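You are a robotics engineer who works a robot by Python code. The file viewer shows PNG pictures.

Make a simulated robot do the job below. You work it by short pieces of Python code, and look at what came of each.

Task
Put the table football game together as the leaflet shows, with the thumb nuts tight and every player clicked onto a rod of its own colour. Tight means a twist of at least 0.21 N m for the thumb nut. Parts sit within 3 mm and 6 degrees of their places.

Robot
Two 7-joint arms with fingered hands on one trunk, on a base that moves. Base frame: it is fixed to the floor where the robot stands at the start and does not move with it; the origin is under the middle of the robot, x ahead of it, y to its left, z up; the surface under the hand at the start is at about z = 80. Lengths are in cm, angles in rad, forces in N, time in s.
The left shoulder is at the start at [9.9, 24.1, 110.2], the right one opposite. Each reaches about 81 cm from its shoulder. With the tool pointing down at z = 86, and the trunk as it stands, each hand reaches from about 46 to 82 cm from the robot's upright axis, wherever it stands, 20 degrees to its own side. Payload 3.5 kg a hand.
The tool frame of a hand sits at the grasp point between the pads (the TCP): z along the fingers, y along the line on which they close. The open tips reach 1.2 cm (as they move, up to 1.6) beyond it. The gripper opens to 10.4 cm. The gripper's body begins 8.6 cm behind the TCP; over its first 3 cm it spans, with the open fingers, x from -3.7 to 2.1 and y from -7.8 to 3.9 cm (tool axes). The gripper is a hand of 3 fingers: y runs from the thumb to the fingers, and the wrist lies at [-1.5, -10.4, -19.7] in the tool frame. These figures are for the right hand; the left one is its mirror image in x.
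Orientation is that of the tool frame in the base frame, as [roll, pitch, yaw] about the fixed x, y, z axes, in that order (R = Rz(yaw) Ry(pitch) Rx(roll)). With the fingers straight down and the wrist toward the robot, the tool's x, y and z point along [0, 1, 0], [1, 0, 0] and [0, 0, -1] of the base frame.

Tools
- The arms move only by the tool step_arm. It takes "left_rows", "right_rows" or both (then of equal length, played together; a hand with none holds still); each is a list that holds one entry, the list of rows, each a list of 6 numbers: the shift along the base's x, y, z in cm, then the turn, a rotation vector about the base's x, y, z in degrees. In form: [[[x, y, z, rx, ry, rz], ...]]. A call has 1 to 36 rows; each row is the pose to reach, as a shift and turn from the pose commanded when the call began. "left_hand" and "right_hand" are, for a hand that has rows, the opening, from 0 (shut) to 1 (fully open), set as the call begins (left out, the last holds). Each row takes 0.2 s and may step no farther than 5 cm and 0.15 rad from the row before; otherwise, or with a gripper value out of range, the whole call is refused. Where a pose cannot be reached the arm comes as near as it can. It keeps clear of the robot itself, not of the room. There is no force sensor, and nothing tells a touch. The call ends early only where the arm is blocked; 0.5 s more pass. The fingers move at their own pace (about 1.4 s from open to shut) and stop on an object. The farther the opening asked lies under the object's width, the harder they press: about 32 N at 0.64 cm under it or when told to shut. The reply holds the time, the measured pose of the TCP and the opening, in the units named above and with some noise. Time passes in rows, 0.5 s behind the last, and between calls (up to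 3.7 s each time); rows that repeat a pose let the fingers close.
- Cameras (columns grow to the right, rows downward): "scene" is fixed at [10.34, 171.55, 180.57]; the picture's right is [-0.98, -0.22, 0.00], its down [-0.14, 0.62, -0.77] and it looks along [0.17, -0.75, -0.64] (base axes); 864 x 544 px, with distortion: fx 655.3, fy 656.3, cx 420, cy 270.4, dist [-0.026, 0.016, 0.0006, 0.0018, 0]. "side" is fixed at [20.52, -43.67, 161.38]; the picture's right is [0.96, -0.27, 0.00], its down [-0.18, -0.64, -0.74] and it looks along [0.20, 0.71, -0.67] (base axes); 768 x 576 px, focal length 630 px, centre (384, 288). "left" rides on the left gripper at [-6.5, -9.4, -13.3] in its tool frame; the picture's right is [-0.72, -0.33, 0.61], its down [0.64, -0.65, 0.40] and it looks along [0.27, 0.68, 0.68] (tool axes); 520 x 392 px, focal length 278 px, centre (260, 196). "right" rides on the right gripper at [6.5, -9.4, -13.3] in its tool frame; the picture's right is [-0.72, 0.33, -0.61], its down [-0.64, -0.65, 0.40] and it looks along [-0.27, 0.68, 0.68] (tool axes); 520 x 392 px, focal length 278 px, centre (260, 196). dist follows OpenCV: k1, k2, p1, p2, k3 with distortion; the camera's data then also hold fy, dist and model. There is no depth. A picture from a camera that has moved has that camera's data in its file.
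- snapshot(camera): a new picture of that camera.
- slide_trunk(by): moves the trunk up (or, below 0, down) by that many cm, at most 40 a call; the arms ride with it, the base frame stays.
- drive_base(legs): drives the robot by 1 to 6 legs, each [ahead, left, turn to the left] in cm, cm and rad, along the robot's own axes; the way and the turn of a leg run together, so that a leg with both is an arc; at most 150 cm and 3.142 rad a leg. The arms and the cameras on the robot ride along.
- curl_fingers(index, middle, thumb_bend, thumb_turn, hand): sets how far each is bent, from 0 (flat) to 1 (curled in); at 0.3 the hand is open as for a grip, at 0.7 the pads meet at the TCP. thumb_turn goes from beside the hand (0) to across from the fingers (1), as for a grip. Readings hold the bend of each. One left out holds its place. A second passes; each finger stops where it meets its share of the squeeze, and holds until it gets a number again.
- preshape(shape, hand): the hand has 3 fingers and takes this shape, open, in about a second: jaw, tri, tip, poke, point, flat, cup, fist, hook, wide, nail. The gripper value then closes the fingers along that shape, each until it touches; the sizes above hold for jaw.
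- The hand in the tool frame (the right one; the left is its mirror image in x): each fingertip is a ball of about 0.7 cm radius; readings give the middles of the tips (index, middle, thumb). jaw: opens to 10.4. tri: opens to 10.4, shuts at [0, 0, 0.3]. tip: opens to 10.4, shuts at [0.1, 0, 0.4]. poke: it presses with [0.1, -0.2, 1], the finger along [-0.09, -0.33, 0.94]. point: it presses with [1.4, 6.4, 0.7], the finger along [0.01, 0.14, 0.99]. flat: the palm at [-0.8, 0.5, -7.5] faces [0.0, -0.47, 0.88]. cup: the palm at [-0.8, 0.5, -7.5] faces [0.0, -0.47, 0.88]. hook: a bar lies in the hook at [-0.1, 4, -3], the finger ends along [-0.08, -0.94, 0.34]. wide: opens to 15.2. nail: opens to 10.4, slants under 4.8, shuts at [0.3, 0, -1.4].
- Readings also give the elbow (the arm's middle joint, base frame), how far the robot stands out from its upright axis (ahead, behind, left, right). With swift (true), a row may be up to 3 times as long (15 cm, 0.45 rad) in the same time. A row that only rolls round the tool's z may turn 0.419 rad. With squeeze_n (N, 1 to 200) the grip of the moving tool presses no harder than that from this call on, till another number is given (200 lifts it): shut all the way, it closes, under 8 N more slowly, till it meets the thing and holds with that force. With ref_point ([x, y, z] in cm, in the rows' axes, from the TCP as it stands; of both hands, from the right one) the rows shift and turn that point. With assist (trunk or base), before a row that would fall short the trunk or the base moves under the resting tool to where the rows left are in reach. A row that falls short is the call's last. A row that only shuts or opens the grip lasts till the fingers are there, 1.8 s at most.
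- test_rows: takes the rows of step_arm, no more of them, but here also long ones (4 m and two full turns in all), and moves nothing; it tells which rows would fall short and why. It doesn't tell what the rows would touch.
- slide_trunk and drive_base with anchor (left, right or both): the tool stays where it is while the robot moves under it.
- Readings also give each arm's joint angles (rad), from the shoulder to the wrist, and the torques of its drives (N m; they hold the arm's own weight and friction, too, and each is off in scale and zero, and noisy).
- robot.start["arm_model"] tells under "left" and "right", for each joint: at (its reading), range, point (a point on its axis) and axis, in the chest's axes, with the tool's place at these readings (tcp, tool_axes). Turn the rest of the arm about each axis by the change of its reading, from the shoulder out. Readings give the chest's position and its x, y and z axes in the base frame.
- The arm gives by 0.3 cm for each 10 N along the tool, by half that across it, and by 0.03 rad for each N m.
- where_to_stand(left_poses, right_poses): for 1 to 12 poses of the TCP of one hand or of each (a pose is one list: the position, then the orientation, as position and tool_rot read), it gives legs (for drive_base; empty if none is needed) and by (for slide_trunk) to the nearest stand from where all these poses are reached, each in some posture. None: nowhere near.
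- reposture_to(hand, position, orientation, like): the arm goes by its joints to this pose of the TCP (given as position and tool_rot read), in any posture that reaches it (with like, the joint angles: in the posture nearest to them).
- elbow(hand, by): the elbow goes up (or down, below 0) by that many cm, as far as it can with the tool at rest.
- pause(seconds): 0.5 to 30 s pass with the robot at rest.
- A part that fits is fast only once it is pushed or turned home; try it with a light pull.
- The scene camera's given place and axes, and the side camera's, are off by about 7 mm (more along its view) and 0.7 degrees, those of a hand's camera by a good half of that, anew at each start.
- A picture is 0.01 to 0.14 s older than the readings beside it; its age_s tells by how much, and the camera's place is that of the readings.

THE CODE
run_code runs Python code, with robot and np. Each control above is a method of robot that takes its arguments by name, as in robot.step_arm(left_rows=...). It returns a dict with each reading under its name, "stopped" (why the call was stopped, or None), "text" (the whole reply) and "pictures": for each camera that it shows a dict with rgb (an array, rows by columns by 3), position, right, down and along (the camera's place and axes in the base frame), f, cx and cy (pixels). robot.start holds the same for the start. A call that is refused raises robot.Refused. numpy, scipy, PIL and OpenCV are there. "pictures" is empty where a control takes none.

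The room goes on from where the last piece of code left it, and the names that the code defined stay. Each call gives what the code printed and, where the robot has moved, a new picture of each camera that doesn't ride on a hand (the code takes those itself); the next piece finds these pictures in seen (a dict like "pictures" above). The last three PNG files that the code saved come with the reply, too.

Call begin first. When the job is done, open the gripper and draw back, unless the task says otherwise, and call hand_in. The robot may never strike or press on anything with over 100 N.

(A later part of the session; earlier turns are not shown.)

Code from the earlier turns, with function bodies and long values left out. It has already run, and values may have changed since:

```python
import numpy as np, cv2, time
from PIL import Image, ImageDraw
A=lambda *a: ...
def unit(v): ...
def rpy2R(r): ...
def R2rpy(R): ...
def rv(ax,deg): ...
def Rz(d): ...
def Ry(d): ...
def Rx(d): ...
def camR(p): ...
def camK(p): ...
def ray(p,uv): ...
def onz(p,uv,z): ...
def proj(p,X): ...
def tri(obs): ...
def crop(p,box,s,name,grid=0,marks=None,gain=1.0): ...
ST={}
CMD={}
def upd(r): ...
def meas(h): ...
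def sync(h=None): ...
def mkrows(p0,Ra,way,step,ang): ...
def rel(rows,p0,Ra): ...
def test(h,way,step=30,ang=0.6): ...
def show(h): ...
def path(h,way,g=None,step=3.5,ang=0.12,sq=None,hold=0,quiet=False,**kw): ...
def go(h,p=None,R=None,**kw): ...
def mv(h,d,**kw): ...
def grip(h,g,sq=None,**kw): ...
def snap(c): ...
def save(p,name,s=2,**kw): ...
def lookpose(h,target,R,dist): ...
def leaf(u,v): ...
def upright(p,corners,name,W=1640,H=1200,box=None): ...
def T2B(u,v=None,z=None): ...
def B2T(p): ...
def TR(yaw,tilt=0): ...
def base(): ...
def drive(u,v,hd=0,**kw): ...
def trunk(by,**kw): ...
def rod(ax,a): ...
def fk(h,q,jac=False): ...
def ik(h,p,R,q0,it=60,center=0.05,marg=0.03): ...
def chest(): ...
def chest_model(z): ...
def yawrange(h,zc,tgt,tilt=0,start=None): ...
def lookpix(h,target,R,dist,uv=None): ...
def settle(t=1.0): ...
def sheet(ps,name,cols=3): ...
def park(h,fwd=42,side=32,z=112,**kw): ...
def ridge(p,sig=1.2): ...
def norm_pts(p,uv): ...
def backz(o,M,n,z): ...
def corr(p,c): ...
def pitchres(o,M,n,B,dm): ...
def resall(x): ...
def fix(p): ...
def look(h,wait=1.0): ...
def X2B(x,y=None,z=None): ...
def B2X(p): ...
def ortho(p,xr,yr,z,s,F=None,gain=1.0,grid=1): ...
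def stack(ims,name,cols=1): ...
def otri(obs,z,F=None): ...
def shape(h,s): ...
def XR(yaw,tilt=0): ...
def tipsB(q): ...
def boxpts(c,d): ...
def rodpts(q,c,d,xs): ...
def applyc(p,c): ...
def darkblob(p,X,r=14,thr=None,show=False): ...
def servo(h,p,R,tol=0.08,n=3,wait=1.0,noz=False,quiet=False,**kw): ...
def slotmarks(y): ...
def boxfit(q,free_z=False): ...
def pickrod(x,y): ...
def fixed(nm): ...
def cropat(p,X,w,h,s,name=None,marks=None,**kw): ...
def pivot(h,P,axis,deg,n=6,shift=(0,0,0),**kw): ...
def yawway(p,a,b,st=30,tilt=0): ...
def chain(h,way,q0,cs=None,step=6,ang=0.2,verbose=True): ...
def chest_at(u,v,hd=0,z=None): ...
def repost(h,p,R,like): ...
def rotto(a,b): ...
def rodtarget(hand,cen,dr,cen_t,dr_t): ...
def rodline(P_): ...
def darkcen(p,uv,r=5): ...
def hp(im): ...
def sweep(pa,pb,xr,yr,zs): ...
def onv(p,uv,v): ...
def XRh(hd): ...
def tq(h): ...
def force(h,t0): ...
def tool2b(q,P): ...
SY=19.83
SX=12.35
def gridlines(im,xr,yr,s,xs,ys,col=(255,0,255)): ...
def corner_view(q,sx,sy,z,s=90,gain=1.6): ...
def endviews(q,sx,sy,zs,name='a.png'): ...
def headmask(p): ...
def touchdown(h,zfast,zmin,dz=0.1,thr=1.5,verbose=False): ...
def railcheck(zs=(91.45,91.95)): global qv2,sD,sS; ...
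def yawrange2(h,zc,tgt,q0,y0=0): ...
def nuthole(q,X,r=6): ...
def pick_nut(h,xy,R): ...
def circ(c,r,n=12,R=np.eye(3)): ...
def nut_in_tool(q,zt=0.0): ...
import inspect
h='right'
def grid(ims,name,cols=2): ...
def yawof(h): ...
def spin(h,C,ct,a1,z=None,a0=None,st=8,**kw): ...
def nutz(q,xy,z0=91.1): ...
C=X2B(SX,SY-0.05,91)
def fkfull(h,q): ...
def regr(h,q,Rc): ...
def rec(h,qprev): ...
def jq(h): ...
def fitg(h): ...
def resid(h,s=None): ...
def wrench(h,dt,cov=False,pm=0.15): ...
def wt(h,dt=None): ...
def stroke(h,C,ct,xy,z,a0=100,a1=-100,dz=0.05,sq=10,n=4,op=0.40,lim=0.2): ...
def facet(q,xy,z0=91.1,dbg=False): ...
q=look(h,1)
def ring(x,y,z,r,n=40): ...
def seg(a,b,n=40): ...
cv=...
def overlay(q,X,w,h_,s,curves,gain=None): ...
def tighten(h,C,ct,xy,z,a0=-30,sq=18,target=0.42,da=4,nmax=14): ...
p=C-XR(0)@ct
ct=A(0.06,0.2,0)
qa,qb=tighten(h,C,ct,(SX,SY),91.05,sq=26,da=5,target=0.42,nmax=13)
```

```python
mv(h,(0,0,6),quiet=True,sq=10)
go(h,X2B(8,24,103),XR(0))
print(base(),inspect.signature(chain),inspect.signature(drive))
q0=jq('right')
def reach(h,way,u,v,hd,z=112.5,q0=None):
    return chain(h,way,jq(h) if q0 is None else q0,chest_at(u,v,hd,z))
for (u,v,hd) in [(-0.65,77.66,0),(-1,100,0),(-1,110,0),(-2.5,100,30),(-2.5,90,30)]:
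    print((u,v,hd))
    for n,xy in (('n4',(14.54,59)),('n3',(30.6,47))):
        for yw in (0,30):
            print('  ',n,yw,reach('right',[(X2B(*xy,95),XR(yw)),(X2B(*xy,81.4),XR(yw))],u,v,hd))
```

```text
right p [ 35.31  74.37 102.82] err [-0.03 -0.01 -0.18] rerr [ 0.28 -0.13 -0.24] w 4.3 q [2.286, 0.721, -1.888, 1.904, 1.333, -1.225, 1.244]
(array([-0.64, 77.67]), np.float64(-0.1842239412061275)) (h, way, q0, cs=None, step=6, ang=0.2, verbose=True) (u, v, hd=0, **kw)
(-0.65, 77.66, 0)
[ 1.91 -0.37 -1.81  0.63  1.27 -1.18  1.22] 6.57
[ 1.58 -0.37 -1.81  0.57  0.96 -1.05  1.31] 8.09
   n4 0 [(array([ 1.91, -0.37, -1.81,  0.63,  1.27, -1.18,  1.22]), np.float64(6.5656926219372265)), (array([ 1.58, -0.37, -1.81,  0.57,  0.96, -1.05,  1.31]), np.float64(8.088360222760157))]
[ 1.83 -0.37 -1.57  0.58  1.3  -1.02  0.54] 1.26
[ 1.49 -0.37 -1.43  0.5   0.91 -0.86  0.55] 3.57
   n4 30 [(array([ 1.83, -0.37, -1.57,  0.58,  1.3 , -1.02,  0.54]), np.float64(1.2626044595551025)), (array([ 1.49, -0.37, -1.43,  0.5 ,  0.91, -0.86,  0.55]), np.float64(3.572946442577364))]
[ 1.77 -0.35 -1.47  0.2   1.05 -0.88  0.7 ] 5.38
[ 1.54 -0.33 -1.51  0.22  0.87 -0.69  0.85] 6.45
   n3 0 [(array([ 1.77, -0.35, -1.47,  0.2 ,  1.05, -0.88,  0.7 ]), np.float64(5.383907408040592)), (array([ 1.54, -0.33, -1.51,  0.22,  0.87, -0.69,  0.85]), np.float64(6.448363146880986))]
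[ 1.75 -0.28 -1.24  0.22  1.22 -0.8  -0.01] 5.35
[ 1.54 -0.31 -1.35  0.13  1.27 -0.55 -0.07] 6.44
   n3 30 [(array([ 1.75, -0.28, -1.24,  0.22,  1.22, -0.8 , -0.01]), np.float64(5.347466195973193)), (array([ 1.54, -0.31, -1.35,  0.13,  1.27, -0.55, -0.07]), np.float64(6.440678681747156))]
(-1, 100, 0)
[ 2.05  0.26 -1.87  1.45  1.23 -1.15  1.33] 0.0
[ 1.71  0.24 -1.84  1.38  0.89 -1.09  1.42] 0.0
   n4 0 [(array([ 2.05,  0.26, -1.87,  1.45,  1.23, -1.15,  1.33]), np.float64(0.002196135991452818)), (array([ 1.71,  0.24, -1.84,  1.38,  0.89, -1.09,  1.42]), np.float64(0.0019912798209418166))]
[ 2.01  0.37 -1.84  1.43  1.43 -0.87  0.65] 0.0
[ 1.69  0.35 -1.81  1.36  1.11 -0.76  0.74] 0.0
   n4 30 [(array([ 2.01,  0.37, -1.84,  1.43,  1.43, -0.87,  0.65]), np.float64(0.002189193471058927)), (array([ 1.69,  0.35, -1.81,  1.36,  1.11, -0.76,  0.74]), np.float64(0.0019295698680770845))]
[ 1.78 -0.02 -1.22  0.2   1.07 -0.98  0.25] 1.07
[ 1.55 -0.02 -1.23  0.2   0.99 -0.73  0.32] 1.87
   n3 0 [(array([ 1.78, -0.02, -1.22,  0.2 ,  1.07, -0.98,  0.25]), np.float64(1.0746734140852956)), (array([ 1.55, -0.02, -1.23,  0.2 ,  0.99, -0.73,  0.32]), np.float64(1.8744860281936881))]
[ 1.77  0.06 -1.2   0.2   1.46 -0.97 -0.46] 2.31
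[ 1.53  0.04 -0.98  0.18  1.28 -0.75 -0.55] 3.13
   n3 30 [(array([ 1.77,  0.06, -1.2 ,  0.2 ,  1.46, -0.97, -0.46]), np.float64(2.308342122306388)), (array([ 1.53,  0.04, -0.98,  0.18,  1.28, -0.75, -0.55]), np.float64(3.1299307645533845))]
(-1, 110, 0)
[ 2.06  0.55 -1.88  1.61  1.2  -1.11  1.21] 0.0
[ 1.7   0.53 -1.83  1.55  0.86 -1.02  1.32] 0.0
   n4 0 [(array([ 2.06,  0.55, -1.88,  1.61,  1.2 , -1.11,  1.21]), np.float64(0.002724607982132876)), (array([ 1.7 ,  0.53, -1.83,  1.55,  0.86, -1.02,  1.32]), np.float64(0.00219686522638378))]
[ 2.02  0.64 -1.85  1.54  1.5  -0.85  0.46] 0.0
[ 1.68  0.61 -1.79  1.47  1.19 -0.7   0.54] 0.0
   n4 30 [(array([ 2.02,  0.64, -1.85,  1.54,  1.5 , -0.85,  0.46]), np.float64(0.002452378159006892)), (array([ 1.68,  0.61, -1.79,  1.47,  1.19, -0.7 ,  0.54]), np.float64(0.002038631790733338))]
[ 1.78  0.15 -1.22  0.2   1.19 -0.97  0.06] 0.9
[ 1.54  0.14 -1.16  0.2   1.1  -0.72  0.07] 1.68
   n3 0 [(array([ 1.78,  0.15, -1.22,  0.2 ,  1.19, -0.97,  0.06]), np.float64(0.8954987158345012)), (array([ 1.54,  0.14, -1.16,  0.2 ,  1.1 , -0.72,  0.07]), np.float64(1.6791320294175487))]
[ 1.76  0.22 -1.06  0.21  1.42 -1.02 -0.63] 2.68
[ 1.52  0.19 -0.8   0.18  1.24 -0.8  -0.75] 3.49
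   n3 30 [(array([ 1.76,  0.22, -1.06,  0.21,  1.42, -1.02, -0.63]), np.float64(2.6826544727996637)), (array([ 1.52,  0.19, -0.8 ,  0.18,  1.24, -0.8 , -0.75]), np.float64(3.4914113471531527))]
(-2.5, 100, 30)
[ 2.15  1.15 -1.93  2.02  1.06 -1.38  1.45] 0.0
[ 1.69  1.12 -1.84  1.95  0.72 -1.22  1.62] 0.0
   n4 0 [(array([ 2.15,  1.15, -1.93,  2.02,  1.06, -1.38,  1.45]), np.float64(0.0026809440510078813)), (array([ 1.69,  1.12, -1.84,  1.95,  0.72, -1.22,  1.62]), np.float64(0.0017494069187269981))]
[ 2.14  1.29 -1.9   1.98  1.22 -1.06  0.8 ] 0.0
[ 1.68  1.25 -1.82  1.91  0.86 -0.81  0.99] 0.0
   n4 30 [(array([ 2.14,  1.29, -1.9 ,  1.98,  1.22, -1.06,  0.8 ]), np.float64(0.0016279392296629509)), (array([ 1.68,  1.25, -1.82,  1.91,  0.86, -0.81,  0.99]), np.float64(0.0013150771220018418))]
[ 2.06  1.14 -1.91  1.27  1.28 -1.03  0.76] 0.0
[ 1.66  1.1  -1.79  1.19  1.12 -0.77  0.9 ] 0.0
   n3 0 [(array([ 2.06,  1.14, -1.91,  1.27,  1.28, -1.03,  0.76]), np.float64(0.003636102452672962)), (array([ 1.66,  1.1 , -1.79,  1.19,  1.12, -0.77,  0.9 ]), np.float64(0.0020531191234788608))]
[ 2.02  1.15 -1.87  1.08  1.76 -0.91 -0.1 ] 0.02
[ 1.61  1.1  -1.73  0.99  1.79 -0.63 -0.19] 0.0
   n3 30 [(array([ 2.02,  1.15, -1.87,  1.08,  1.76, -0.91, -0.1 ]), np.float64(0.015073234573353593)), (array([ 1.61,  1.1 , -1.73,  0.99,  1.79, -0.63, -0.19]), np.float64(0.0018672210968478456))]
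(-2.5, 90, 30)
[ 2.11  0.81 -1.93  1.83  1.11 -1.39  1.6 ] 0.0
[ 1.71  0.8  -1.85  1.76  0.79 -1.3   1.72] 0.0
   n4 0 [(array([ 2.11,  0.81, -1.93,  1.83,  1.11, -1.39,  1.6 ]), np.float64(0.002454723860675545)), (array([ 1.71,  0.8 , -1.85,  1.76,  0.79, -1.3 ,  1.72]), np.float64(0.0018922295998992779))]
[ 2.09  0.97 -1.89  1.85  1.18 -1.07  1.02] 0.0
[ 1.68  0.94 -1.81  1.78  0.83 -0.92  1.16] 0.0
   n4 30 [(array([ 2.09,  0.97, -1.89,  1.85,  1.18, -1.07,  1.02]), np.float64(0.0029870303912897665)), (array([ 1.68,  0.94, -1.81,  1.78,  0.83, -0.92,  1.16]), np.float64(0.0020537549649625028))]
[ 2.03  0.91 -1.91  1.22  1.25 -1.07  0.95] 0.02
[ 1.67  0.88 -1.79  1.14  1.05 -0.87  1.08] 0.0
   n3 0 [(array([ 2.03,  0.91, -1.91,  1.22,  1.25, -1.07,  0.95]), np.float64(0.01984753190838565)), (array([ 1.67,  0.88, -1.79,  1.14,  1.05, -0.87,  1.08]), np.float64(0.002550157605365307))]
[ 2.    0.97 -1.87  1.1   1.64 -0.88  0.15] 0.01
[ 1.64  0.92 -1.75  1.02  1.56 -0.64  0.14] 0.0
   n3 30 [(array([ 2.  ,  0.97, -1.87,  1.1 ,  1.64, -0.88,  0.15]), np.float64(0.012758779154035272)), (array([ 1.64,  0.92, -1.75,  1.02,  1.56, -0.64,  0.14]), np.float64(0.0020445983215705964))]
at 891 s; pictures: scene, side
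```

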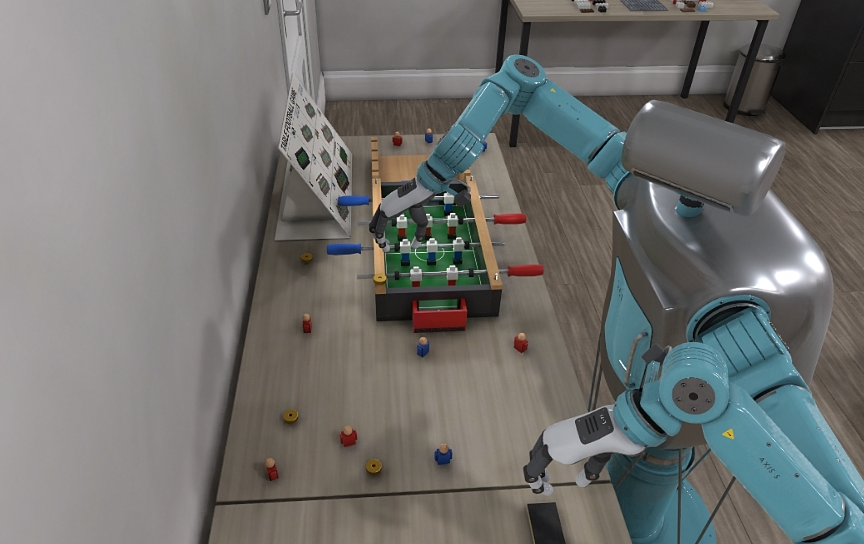

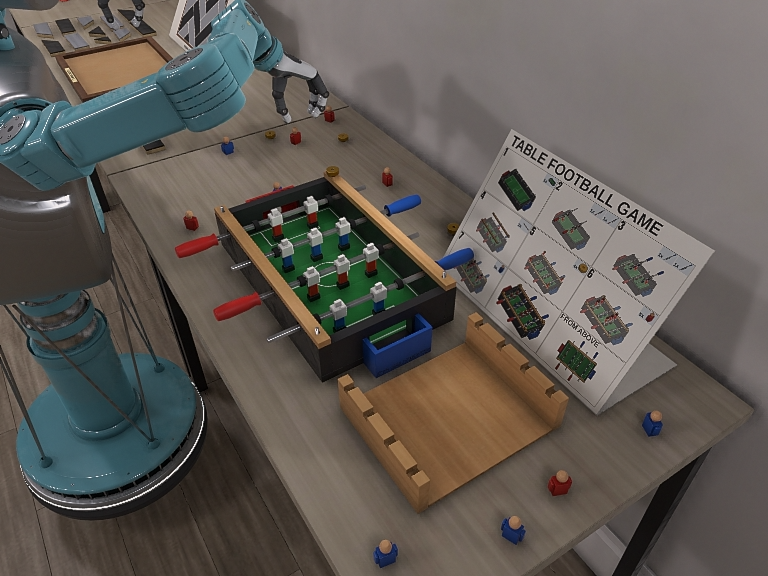

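```python
drive(-2.5,90,30)
print(base(),B2X(meas(h)[0]),B2X(CMD[h][0]))
way=[(X2B(14.54,59,95),XR(15))]
print(test(h,way))
path(h,way,g=0.42)
q,q1,q2=pick_nut(h,(14.54,59),XR(15))
print(nut_in_tool(q2))
grid([cropat(a,tool2b(a,(0,0.2,0)),150,120,3) for a in (q,q1,q2)],'a.png',3)
```

```text
base (array([-2.72, 90.15]), np.float64(30.067947641701334)) None
(array([-2.72, 90.15]), np.float64(30.067947641701334)) [  6.91  66.97 103.07] [  6.91  66.97 103.07]
every row is in reach
right fingertips at the last pose, as now bent (base frame): [[33.5, 112.0, 94.5], [34.5, 110.4, 94.5], [29.2, 108.2, 94.6]]
right p [ 31.51 109.67  94.75] err [-0.11 -0.12 -0.25] rerr [0.17 0.28 0.06] w 4.43 q [2.131, 0.897, -2.002, 1.861, 1.114, -1.166, 1.356]
right servo at [14.51 59.07 85.52] err [-0.05  0.06  0.02] [-0.3   0.14 -0.19] w 4.43 q [1.934, 0.855, -2.058, 1.817, 0.899, -1.058, 1.508]
nut [14.5  59.07 81.48]
[ 0.94  1.52  0.45 -0.93  1.47  0.35  0.04 -1.95  0.3 ] 1.91 [14.39 58.93 81.45]
[ 0.94  1.52  0.45 -0.93  1.47  0.35  0.04 -1.95  0.3 ] 1.91
[ 0.07 -0.1   0.  ]
at 905 s; pictures: scene, side, a.png
```

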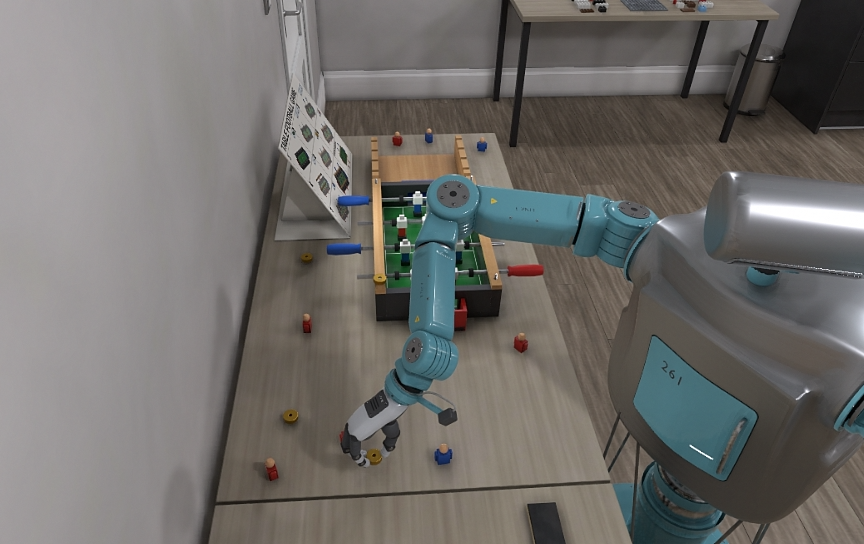

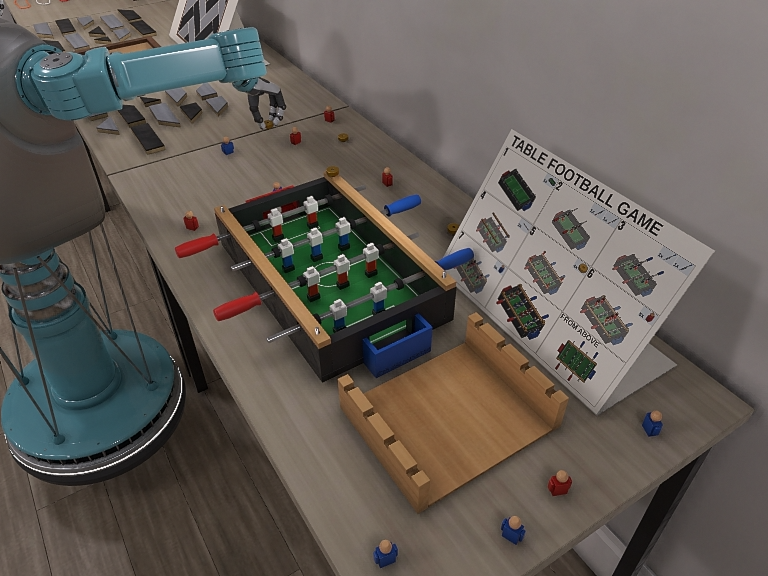

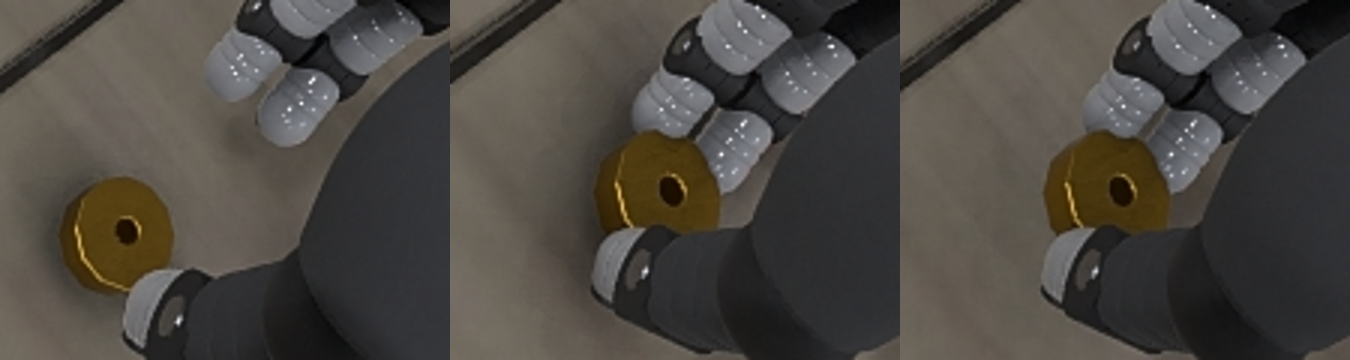

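```python
def carry(h,fwd,lat,z=100,yaw=0):
    (u,v),hd=base();d=Rz(hd)@A(fwd,lat,0);p0=CMD[h][0]
    return path(h,[(A(p0[0],p0[1],max(z,p0[2])),None,2.0),(T2B(u+d[0],v+d[1],z),TR(hd+yaw))],quiet=True)
carry(h,55,-21)
drive(-21,78,0)
xy=(-SX,SY)
print(B2X(meas(h)[0]))
p=X2B(*xy,91.5)
print(test(h,[(p,XR(0))]+yawway(p,0,100,20)+yawway(p,100,-100,20)))
ct=A(0.07,-0.1,0)
R=XR(0)
q=servo(h,X2B(*xy,94.5)-R@ct,R,step=2)
print(nut_in_tool(q),q['tips'].ravel())
cv=[(ring(*xy,90.95,0.3,16),'red'),(ring(*xy,89.67,0.3,16),'lime')]
grid([overlay(q,X2B(*xy,92),120,100,6,cv),overlay(q,X2B(*xy,92),120,100,6,[])],'a.png')
```

```text
base (array([-20.74,  78.51]), np.float64(0.0449591768462021)) None
[-13.34  20.48 100.21]
every row is in reach
right fingertips at the last pose, as now bent (base frame): [[18.1, 63.2, 91.2], [16.3, 63.0, 91.2], [16.8, 66.6, 91.3]]
right servo at [-12.29  19.69  94.45] err [-0.02 -0.08 -0.05] [ 0.13  0.07 -0.17] w 1.85 q [2.091, 0.885, -1.937, 1.993, 1.093, -1.121, 1.265]
[ 0.07 -0.1   0.  ] [ 0.94  1.52  0.45 -0.93  1.47  0.35  0.04 -1.95  0.3 ]
at 916 s; pictures: scene, side, a.png
```

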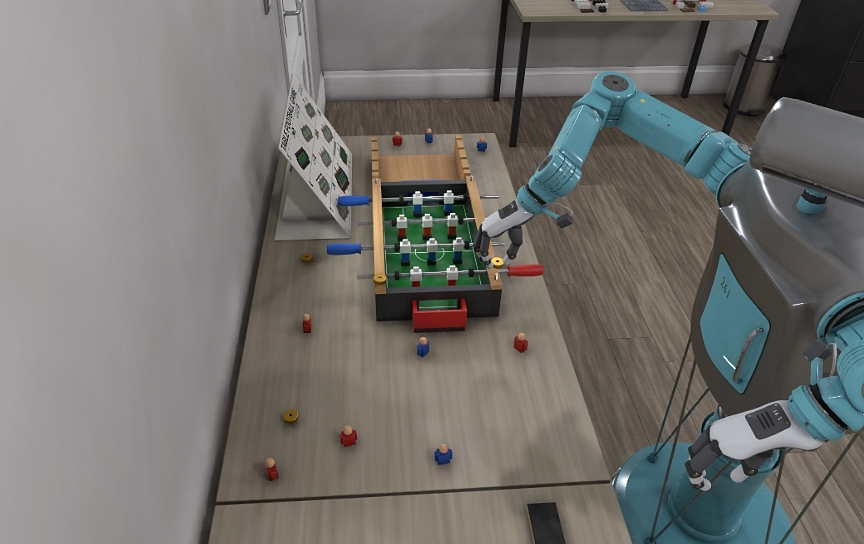

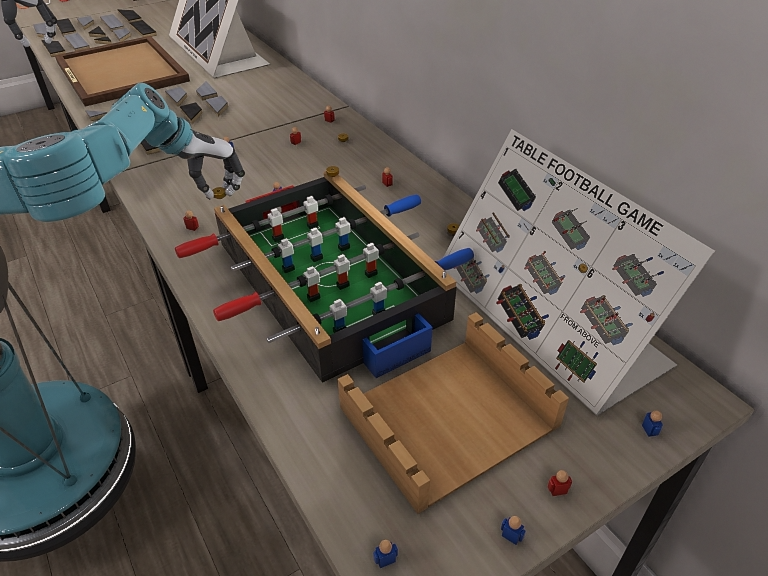

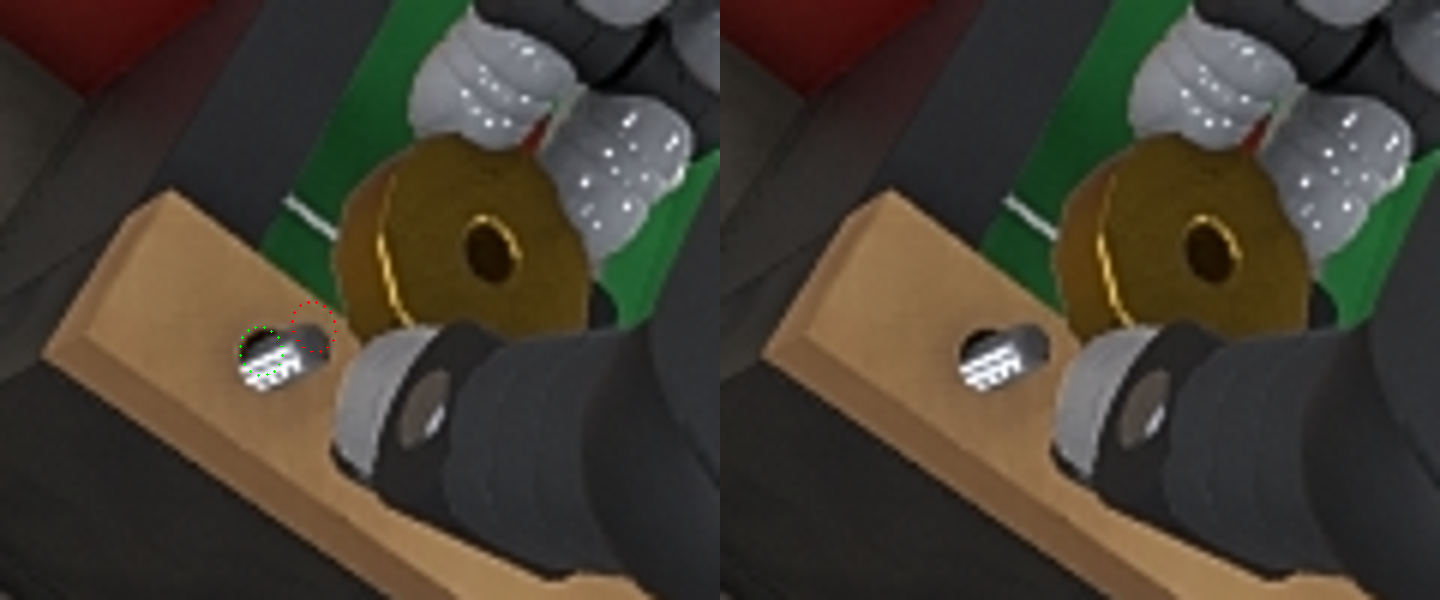

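```python
def cpx(q,X,w,h_,s,pt):
    u=proj(q,X);box=[int(round(b)) for b in (u[0]-w/2,u[1]-h_/2)]
    return A(*pt)/s+box-.5
uv=cpx(q,X2B(*xy,92),120,100,6,(310,346));print(B2X(onz(q,uv,90.95)))
print(B2X(onz(q,cpx(q,X2B(*xy,92),120,100,6,(260,368)),89.67)))
try: print(boxfit(q,True))
except Exception as e: print(e)
qs0=q;uv0=uv
ims=[];Q=[]
for a in (80,-80):
    spin(h,X2B(*xy,0),ct,a);q=look(h,1.2);Q.append(q)
    ims.append(overlay(q,X2B(*xy,92),100,100,6,cv))
    try: print(boxfit(q,True))
    except Exception as e: print(e)
grid(ims,'a.png')
```

```text
[-12.59  19.77  90.95]
[-12.54  19.74  89.67]
boxfit dxyz [-0.11  1.67 -0.06] dth -0.04 n 24 res 0.005
(array([-0.11,  1.67, -0.06]), np.float64(-0.04437509903780104))
boxfit dxyz [-0.15  0.08 -0.06] dth 0.13 n 121 res 0.007
(array([-0.15,  0.08, -0.06]), np.float64(0.1308512911127386))
boxfit dxyz [-0.01 -0.12 -0.09] dth 0.1 n 293 res 0.013
(array([-0.01, -0.12, -0.09]), np.float64(0.09930382510934764))
at 926 s; pictures: scene, side, a.png
```

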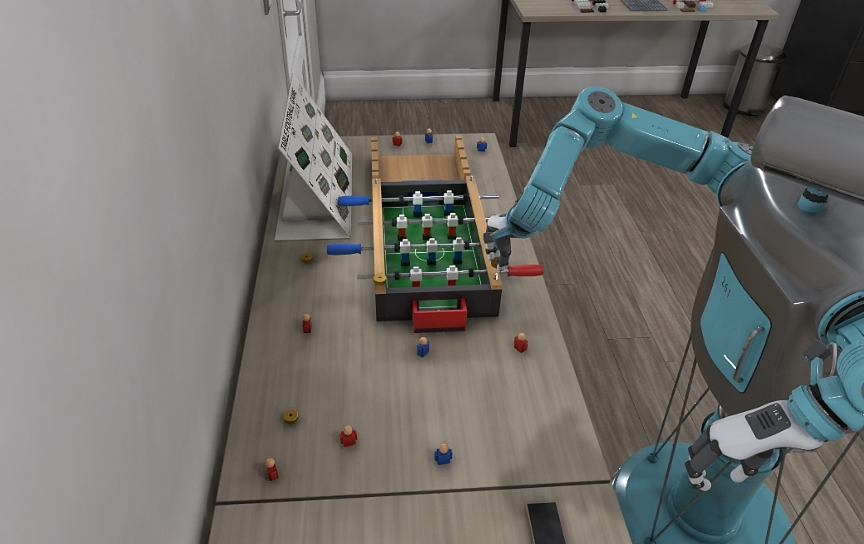

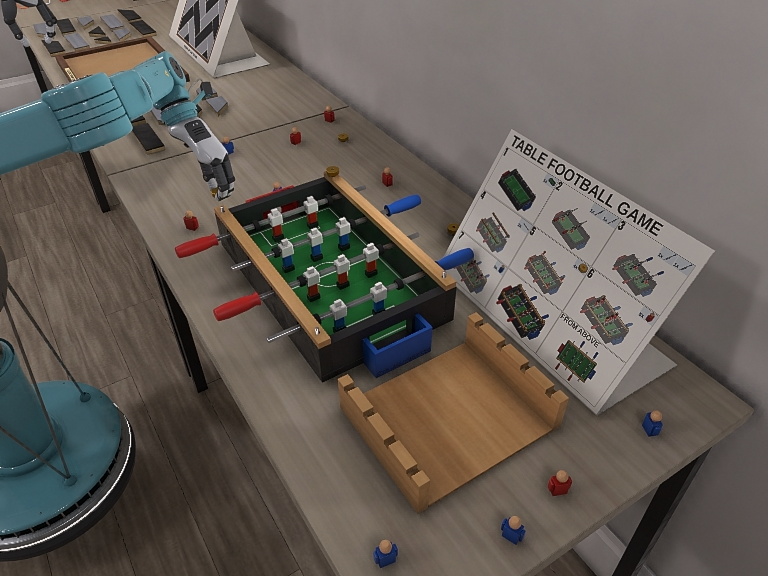

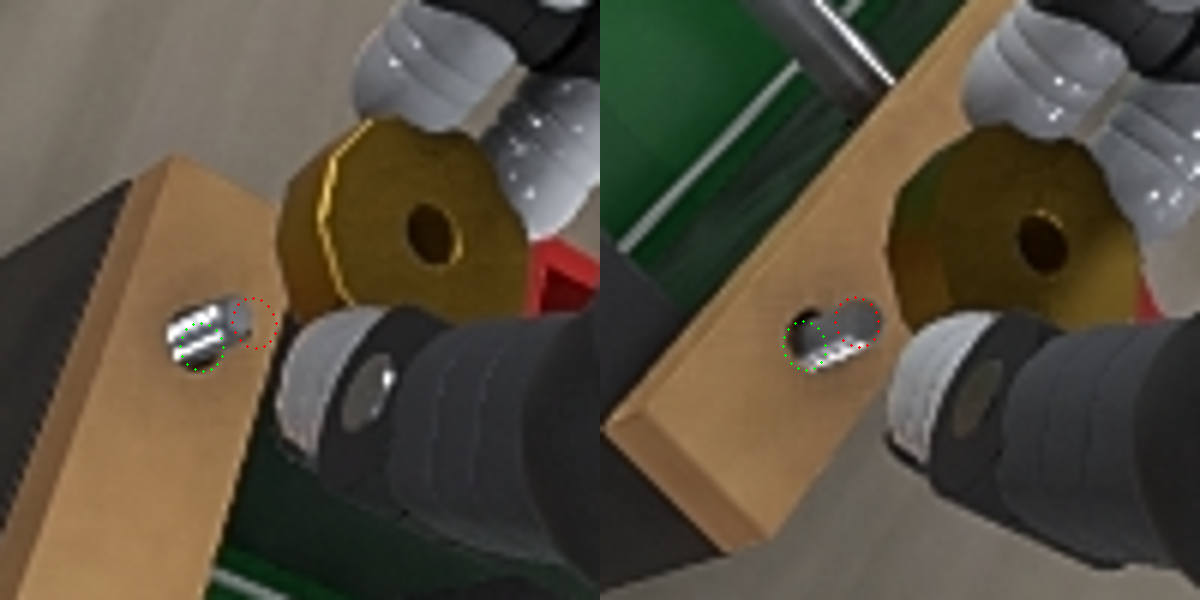

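```python
uv1=cpx(Q[0],X2B(*xy,92),100,100,6,(232,319));uv2=cpx(Q[1],X2B(*xy,92),100,100,6,(255,321))
print(B2X(onz(Q[0],uv1,90.95)),B2X(onz(Q[1],uv2,90.95)))
def tri3(obs):
    M=np.zeros((3,3));b=np.zeros(3)
    for q,uv in obs:
        o,d=ray(q,uv);d=unit(d);P=np.eye(3)-np.outer(d,d);M+=P;b+=P@o
    return np.linalg.solve(M,b)
S=tri3([(qs0,uv0),(Q[0],uv1),(Q[1],uv2)]);print(B2X(S))
xy=(-12.5,19.8)
spin(h,X2B(*xy,0),ct,0)
R=XR(0)
q=servo(h,X2B(*xy,94.3)-R@ct,R,step=2)
print(nut_in_tool(q))
c=tool2b(q,ct);cb=B2X(c);print(cb)
cv=[(ring(cb[0],cb[1],90.95,0.3,16),'red'),(ring(cb[0],cb[1],89.67,0.3,16),'lime')]
grid([overlay(q,X2B(*xy,92),100,100,6,cv)],'a.png',1)
```

```text
[-12.65  19.75  90.95] [-12.32  19.84  90.95]
[-12.48  19.75  90.76]
right servo at [-12.46  19.63  94.16] err [-0.03 -0.11 -0.14] [-0.18 -0.04  0.04] w 2.01 q [2.131, 0.867, -2.023, 1.993, 1.086, -1.073, 1.295]
[ 0.08 -0.11  0.  ]
[-12.56  19.7   94.16]
at 933 s; pictures: scene, side, a.png
```

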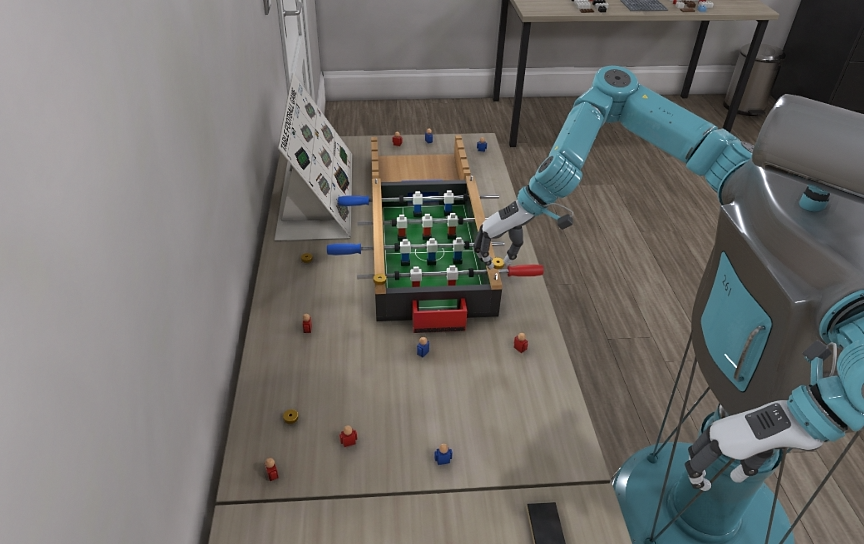

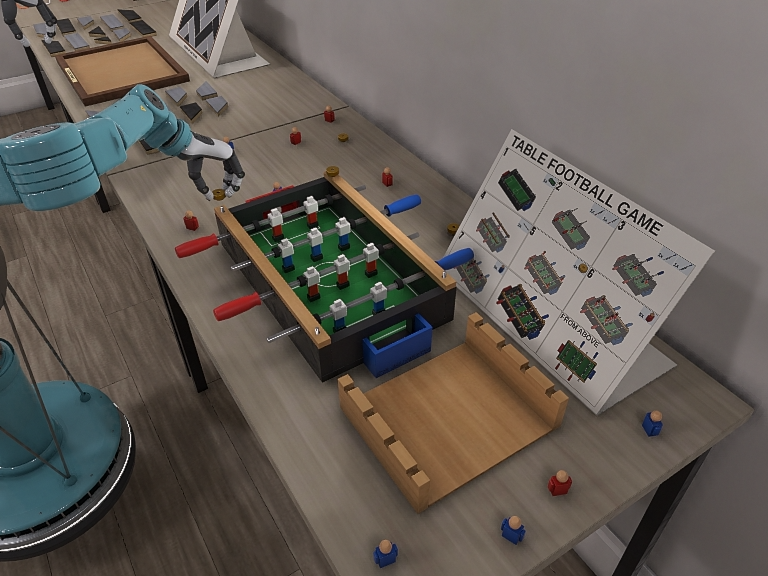

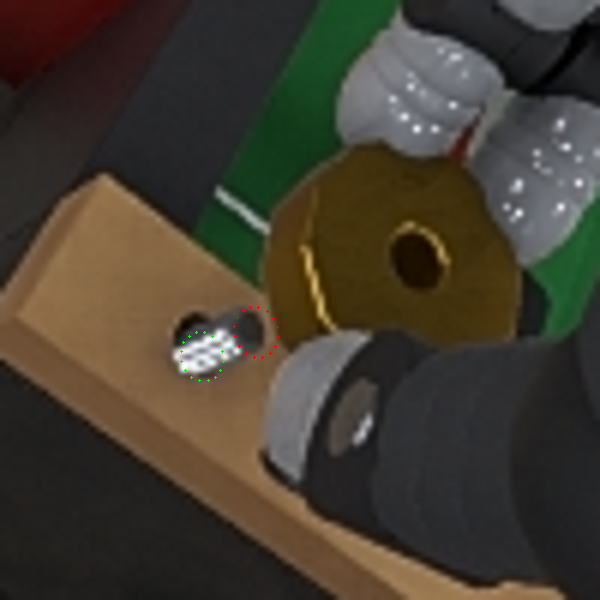

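```python
def lower(h,zfast,zmin,thr=3.0,dz=0.15):
    p=CMD[h][0].copy();p[2]=zfast;go(h,p,None,step=0.8,quiet=True);settle(1.0);r0=resid(h);out=[]
    while CMD[h][0][2]>zmin:
        mv(h,(0,0,-dz),quiet=True);F=wrench(h,resid(h)-r0)[:3];out.append(f"{CMD[h][0][2]:.2f}/{meas(h)[0][2]:.2f}: {F[0]:.1f},{F[1]:.1f},{F[2]:.1f}")
        if F[2]>thr: break
    print(' | '.join(out));return F
mv(h,Rz(16.58)@A(0.04,0.05,0),quiet=True)
lower(h,92.8,91.1)
q=look(h,0.7);print(nut_in_tool(q),B2X(q['hand'][0]),q['tips'].ravel())
cropat(q,X2B(*xy,91.3),100,100,6,'a.png')
```

```text
92.65/92.55: -0.3,-0.2,0.8 | 92.50/92.41: -0.5,-0.5,0.3 | 92.35/92.26: -0.4,0.4,-0.2 | 92.20/92.11: -0.9,-1.0,1.1 | 92.05/91.85: -1.3,-1.3,1.4 | 91.90/91.80: -0.8,-1.0,0.9 | 91.75/91.69: -0.4,-0.8,0.5 | 91.60/91.48: -0.2,-0.7,-0.1 | 91.45/91.46: -0.5,-0.9,2.1 | 91.30/91.43: -0.8,-1.5,4.1
[ 0.04 -0.07 -0.  ] [-12.39  19.74  91.37] [ 0.84  1.37  0.37 -0.91  1.49  0.35  0.06 -2.04  0.24]
at 941 s; pictures: scene, side, a.png
```

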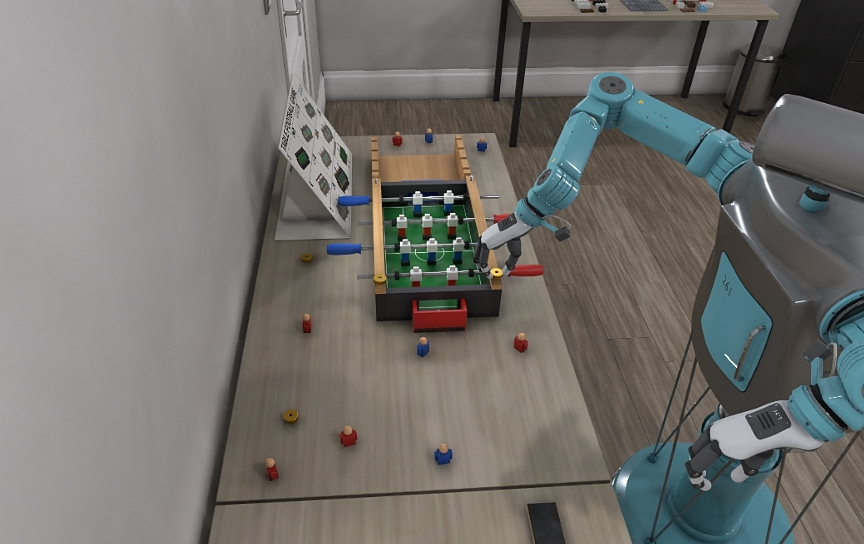

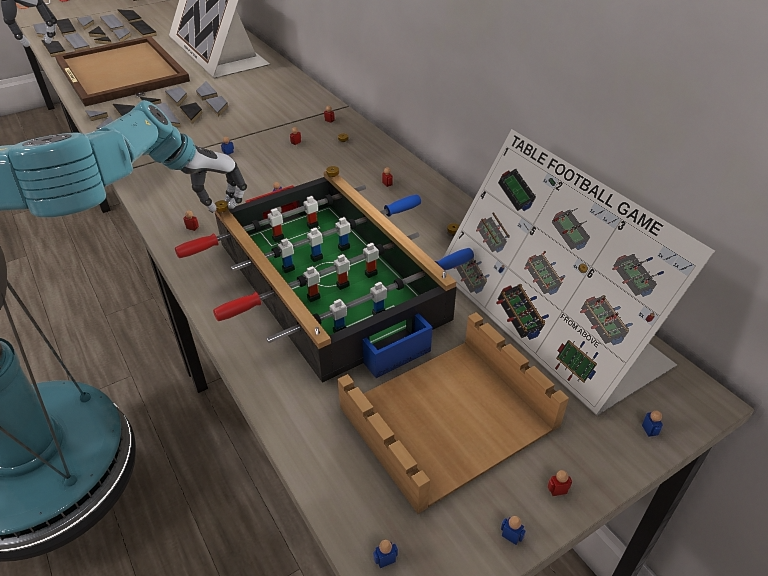

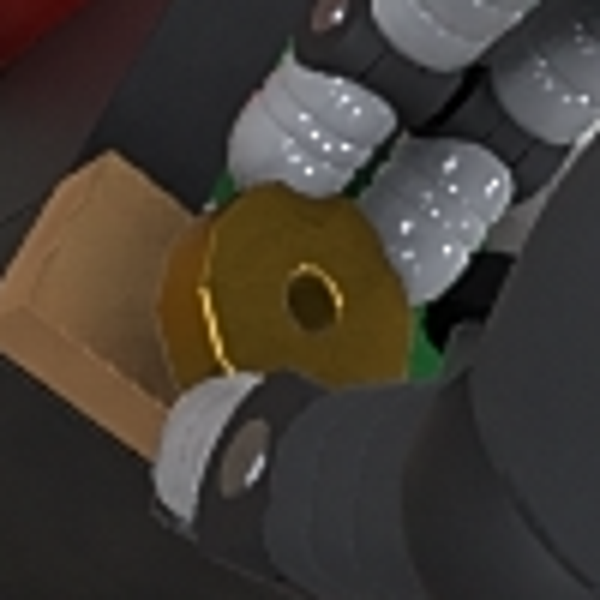

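```python
def stroke(h,C,ct,xy,z,a0=100,a1=-100,dz=0.05,sq=10,op=0.40,lim=0.2,stops=(-40,-70,-100)):
    p=CMD[h][0].copy();p[2]=z;go(h,p,None,quiet=True)
    grip(h,0,sq=sq,hold=2,quiet=True)
    out=[];tight=False;ap=a0
    for a in stops:
        r=spin(h,C,ct,a,z=z-dz*(a0-a)/(a0-a1),a0=ap);ap=a
        if r['stopped']: print(out);return None,True
        settle(0.7);w=wt(h);out.append(f"{a:.0f}: F {w[0]:.0f},{w[1]:.0f},{w[2]:.0f} M {w[3]:.2f} w {ST[h+'_gripper_width']}")
        if w[3]>lim: tight=True;break
    print(' | '.join(out))
    grip(h,op,quiet=True)
    spin(h,C,ct,a0,z=z,a0=a)
    q=look(h,0.7);print('   nut',nutz(q,xy,z+0.2),B2X(q['hand'][0]+q['hand'][1]@ct),facet(q,xy,z+0.2)[0])
    return q,tight
def screw(h,xy,ct0,n=12,z=91.3):
    C=X2B(*xy,91)
    C0=CMD[h][0]+CMD[h][1]@ct0
    spin(h,C0,ct0,-100,z=CMD[h][0][2]+0.03);print(wt(h))
    grip(h,0.4,quiet=True);ct=A(0.03,0.15,0)
    spin(h,C,ct,100,z=z,a0=-100);q=look(h,0.7);qs=[q];print('   nut',nutz(q,xy,z+0.2),facet(q,xy,z+0.2)[0])
    for k in range(n):
        q,t=stroke(h,C,ct,xy,max(91.05,z-0.04*k))
        if q is not None: qs.append(q)
        if t: break
    return qs
qs=screw(h,xy,A(0.05,-0.08,0),n=5)
grid([cropat(q,X2B(*xy,91.2),80,70,4) for q in qs[-6:]],'a.png',3)
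```

```text
[-1.46  2.59 -2.07  0.08]
   nut [-12.56  19.83  91.41] 6.4
-40: F -0,4,1 M -0.00 w 1.94 | -70: F -1,3,-0 M 0.01 w 1.97 | -100: F -1,3,-0 M 0.00 w 1.97
   nut [-12.49  19.8   91.4 ] [-12.5   19.77  91.29] 17.9
-40: F -2,2,0 M 0.09 w 2.21 | -70: F -1,2,-2 M -0.03 w 2.12 | -100: F -1,2,-0 M -0.01 w 2.1
   nut [-12.55  19.82  91.36] [-12.56  19.86  91.18] 7.5
-40: F 2,1,-2 M -0.07 w 1.95 | -70: F 2,1,-1 M -0.19 w 1.95 | -100: F 1,-0,-1 M -0.08 w 1.95
   nut [-12.46  19.78  91.41] [-12.48  19.76  91.28] 18.2
-40: F -2,1,1 M -0.02 w 2.07 | -70: F -1,2,1 M 0.00 w 2.08 | -100: F -0,2,1 M -0.01 w 2.07
   nut [-12.55  19.82  91.16] [-12.59  19.78  91.06] 4.2
-40: F 0,-1,-0 M -0.06 w 1.8 | -70: F 1,-1,-1 M -0.11 w 1.88 | -100: F 0,-0,-1 M -0.06 w 1.88
   nut [-12.5   19.8   91.25] [-12.51  19.82  91.09] 12.8
at 1043 s; pictures: scene, side, a.png
```

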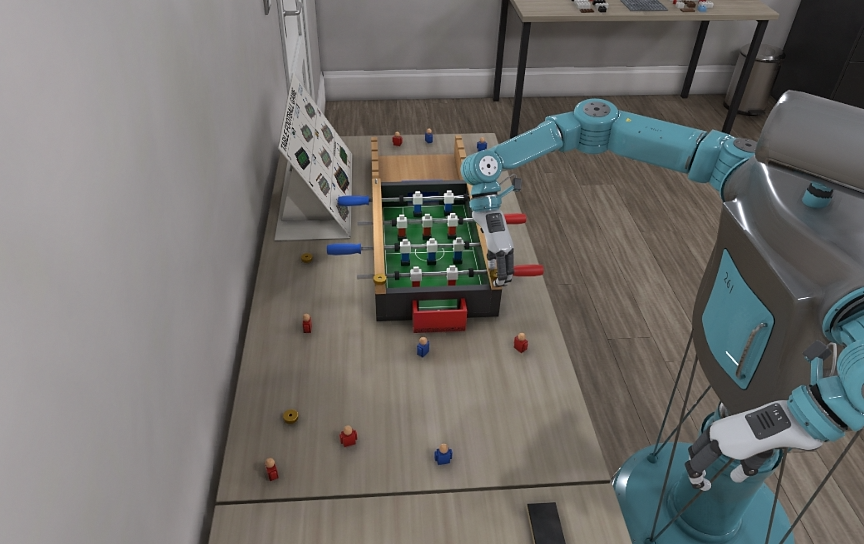

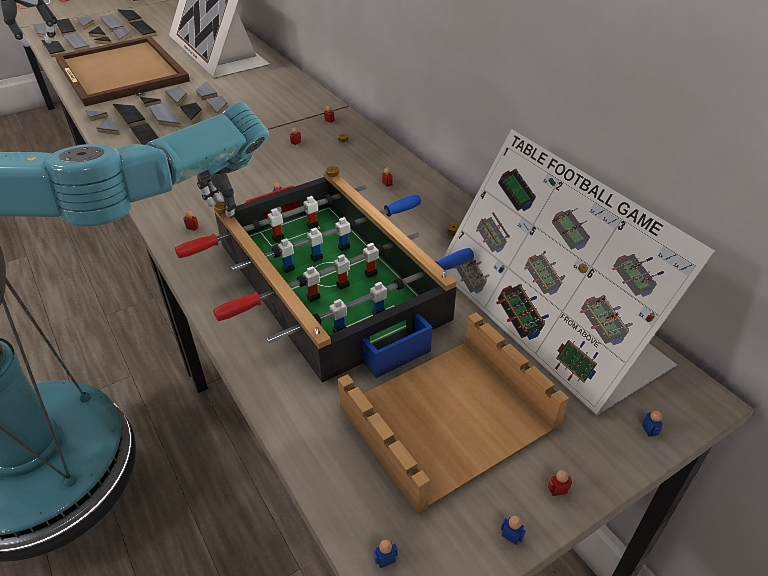

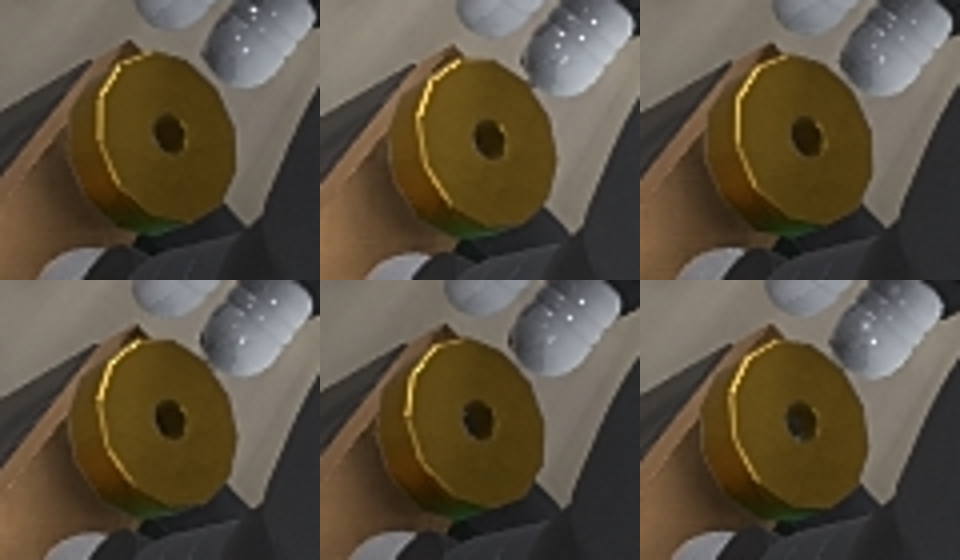

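```python
C=X2B(*xy,91);ct=A(0.03,0.15,0)
for k in range(6):
    q,t=stroke(h,C,ct,xy,91.07);qs.append(q)
    if t:break
if t:
    qa,qb=tighten(h,C,ct,xy,91.05,sq=24,da=4,target=0.42,nmax=14);qs+=[qa,qb]
grid([cropat(q,X2B(*xy,91.2),80,70,4) for q in qs[-6:]],'a.png',3)
```

```text
-40: F 2,1,1 M -0.07 w 1.86 | -70: F 3,1,0 M -0.10 w 1.86 | -100: F 1,2,-0 M -0.10 w 1.86
   nut [-12.64  19.86  91.2 ] [-12.7   19.73  90.96] 27.6
-40: F 1,-1,-1 M -0.08 w 2.12 | -70: F -1,-1,-0 M 0.02 w 2.1 | -100: F -2,-1,-2 M 0.15 w 2.07
   nut [-12.54  19.82  91.27] [-12.55  19.64  91.05] 19.1
-40: F -10,-3,-1 M 0.48 w 2.18
   nut [-12.56  19.82  91.24] [-12.5   19.68  90.95] 26.5
-30 [ 0.03  0.14  0.36 -0.01] [ 0.02 -0.02 -0.03] 1.98 [ 0.88 -0.89  0.  ]
-34 [ 0.57 -0.69  0.15  0.05] [-0.07 -0.23  0.  ] 1.83 [ 0.99 -0.9  -0.12]
-38 [ 1.32 -0.51 -0.15  0.03] [ 0.09 -0.27  0.01] 1.71 [ 0.99 -0.9  -0.04]
-42 [ 1.36 -0.26 -0.3   0.14] [ 0.26 -0.34  0.03] 1.65 [ 0.93 -0.9  -0.14]
-46 [-1.95  2.05 -0.55  0.21] [0.14 0.39 0.18] 1.63 [ 0.76 -0.93  0.11]
-50 [-1.51  2.07 -0.5   0.21] [0.17 0.36 0.18] 1.63 [ 0.76 -0.92 -0.06]
-54 [-3.9   0.62  0.21  0.23] [-0.41  0.58  0.31] 1.64 [ 0.82 -0.95 -0.17]
-58 [-6.47  0.61 -0.45  0.39] [-0.7   0.97  0.51] 1.59 [ 1.27 -0.98 -0.15]
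-62 [-7.74 -0.37  0.36  0.49] [-0.98  0.83  0.54] 1.73 [ 0.45 -1.01  0.33]
best 0.49 facet (np.float64(5.7), np.float64(0.012), 54, 1.32) (np.float64(19.9), np.float64(0.013), 54, 1.31) zero [-0.3   0.11 -0.19  0.03]
at 1125 s; pictures: scene, side, a.png
```

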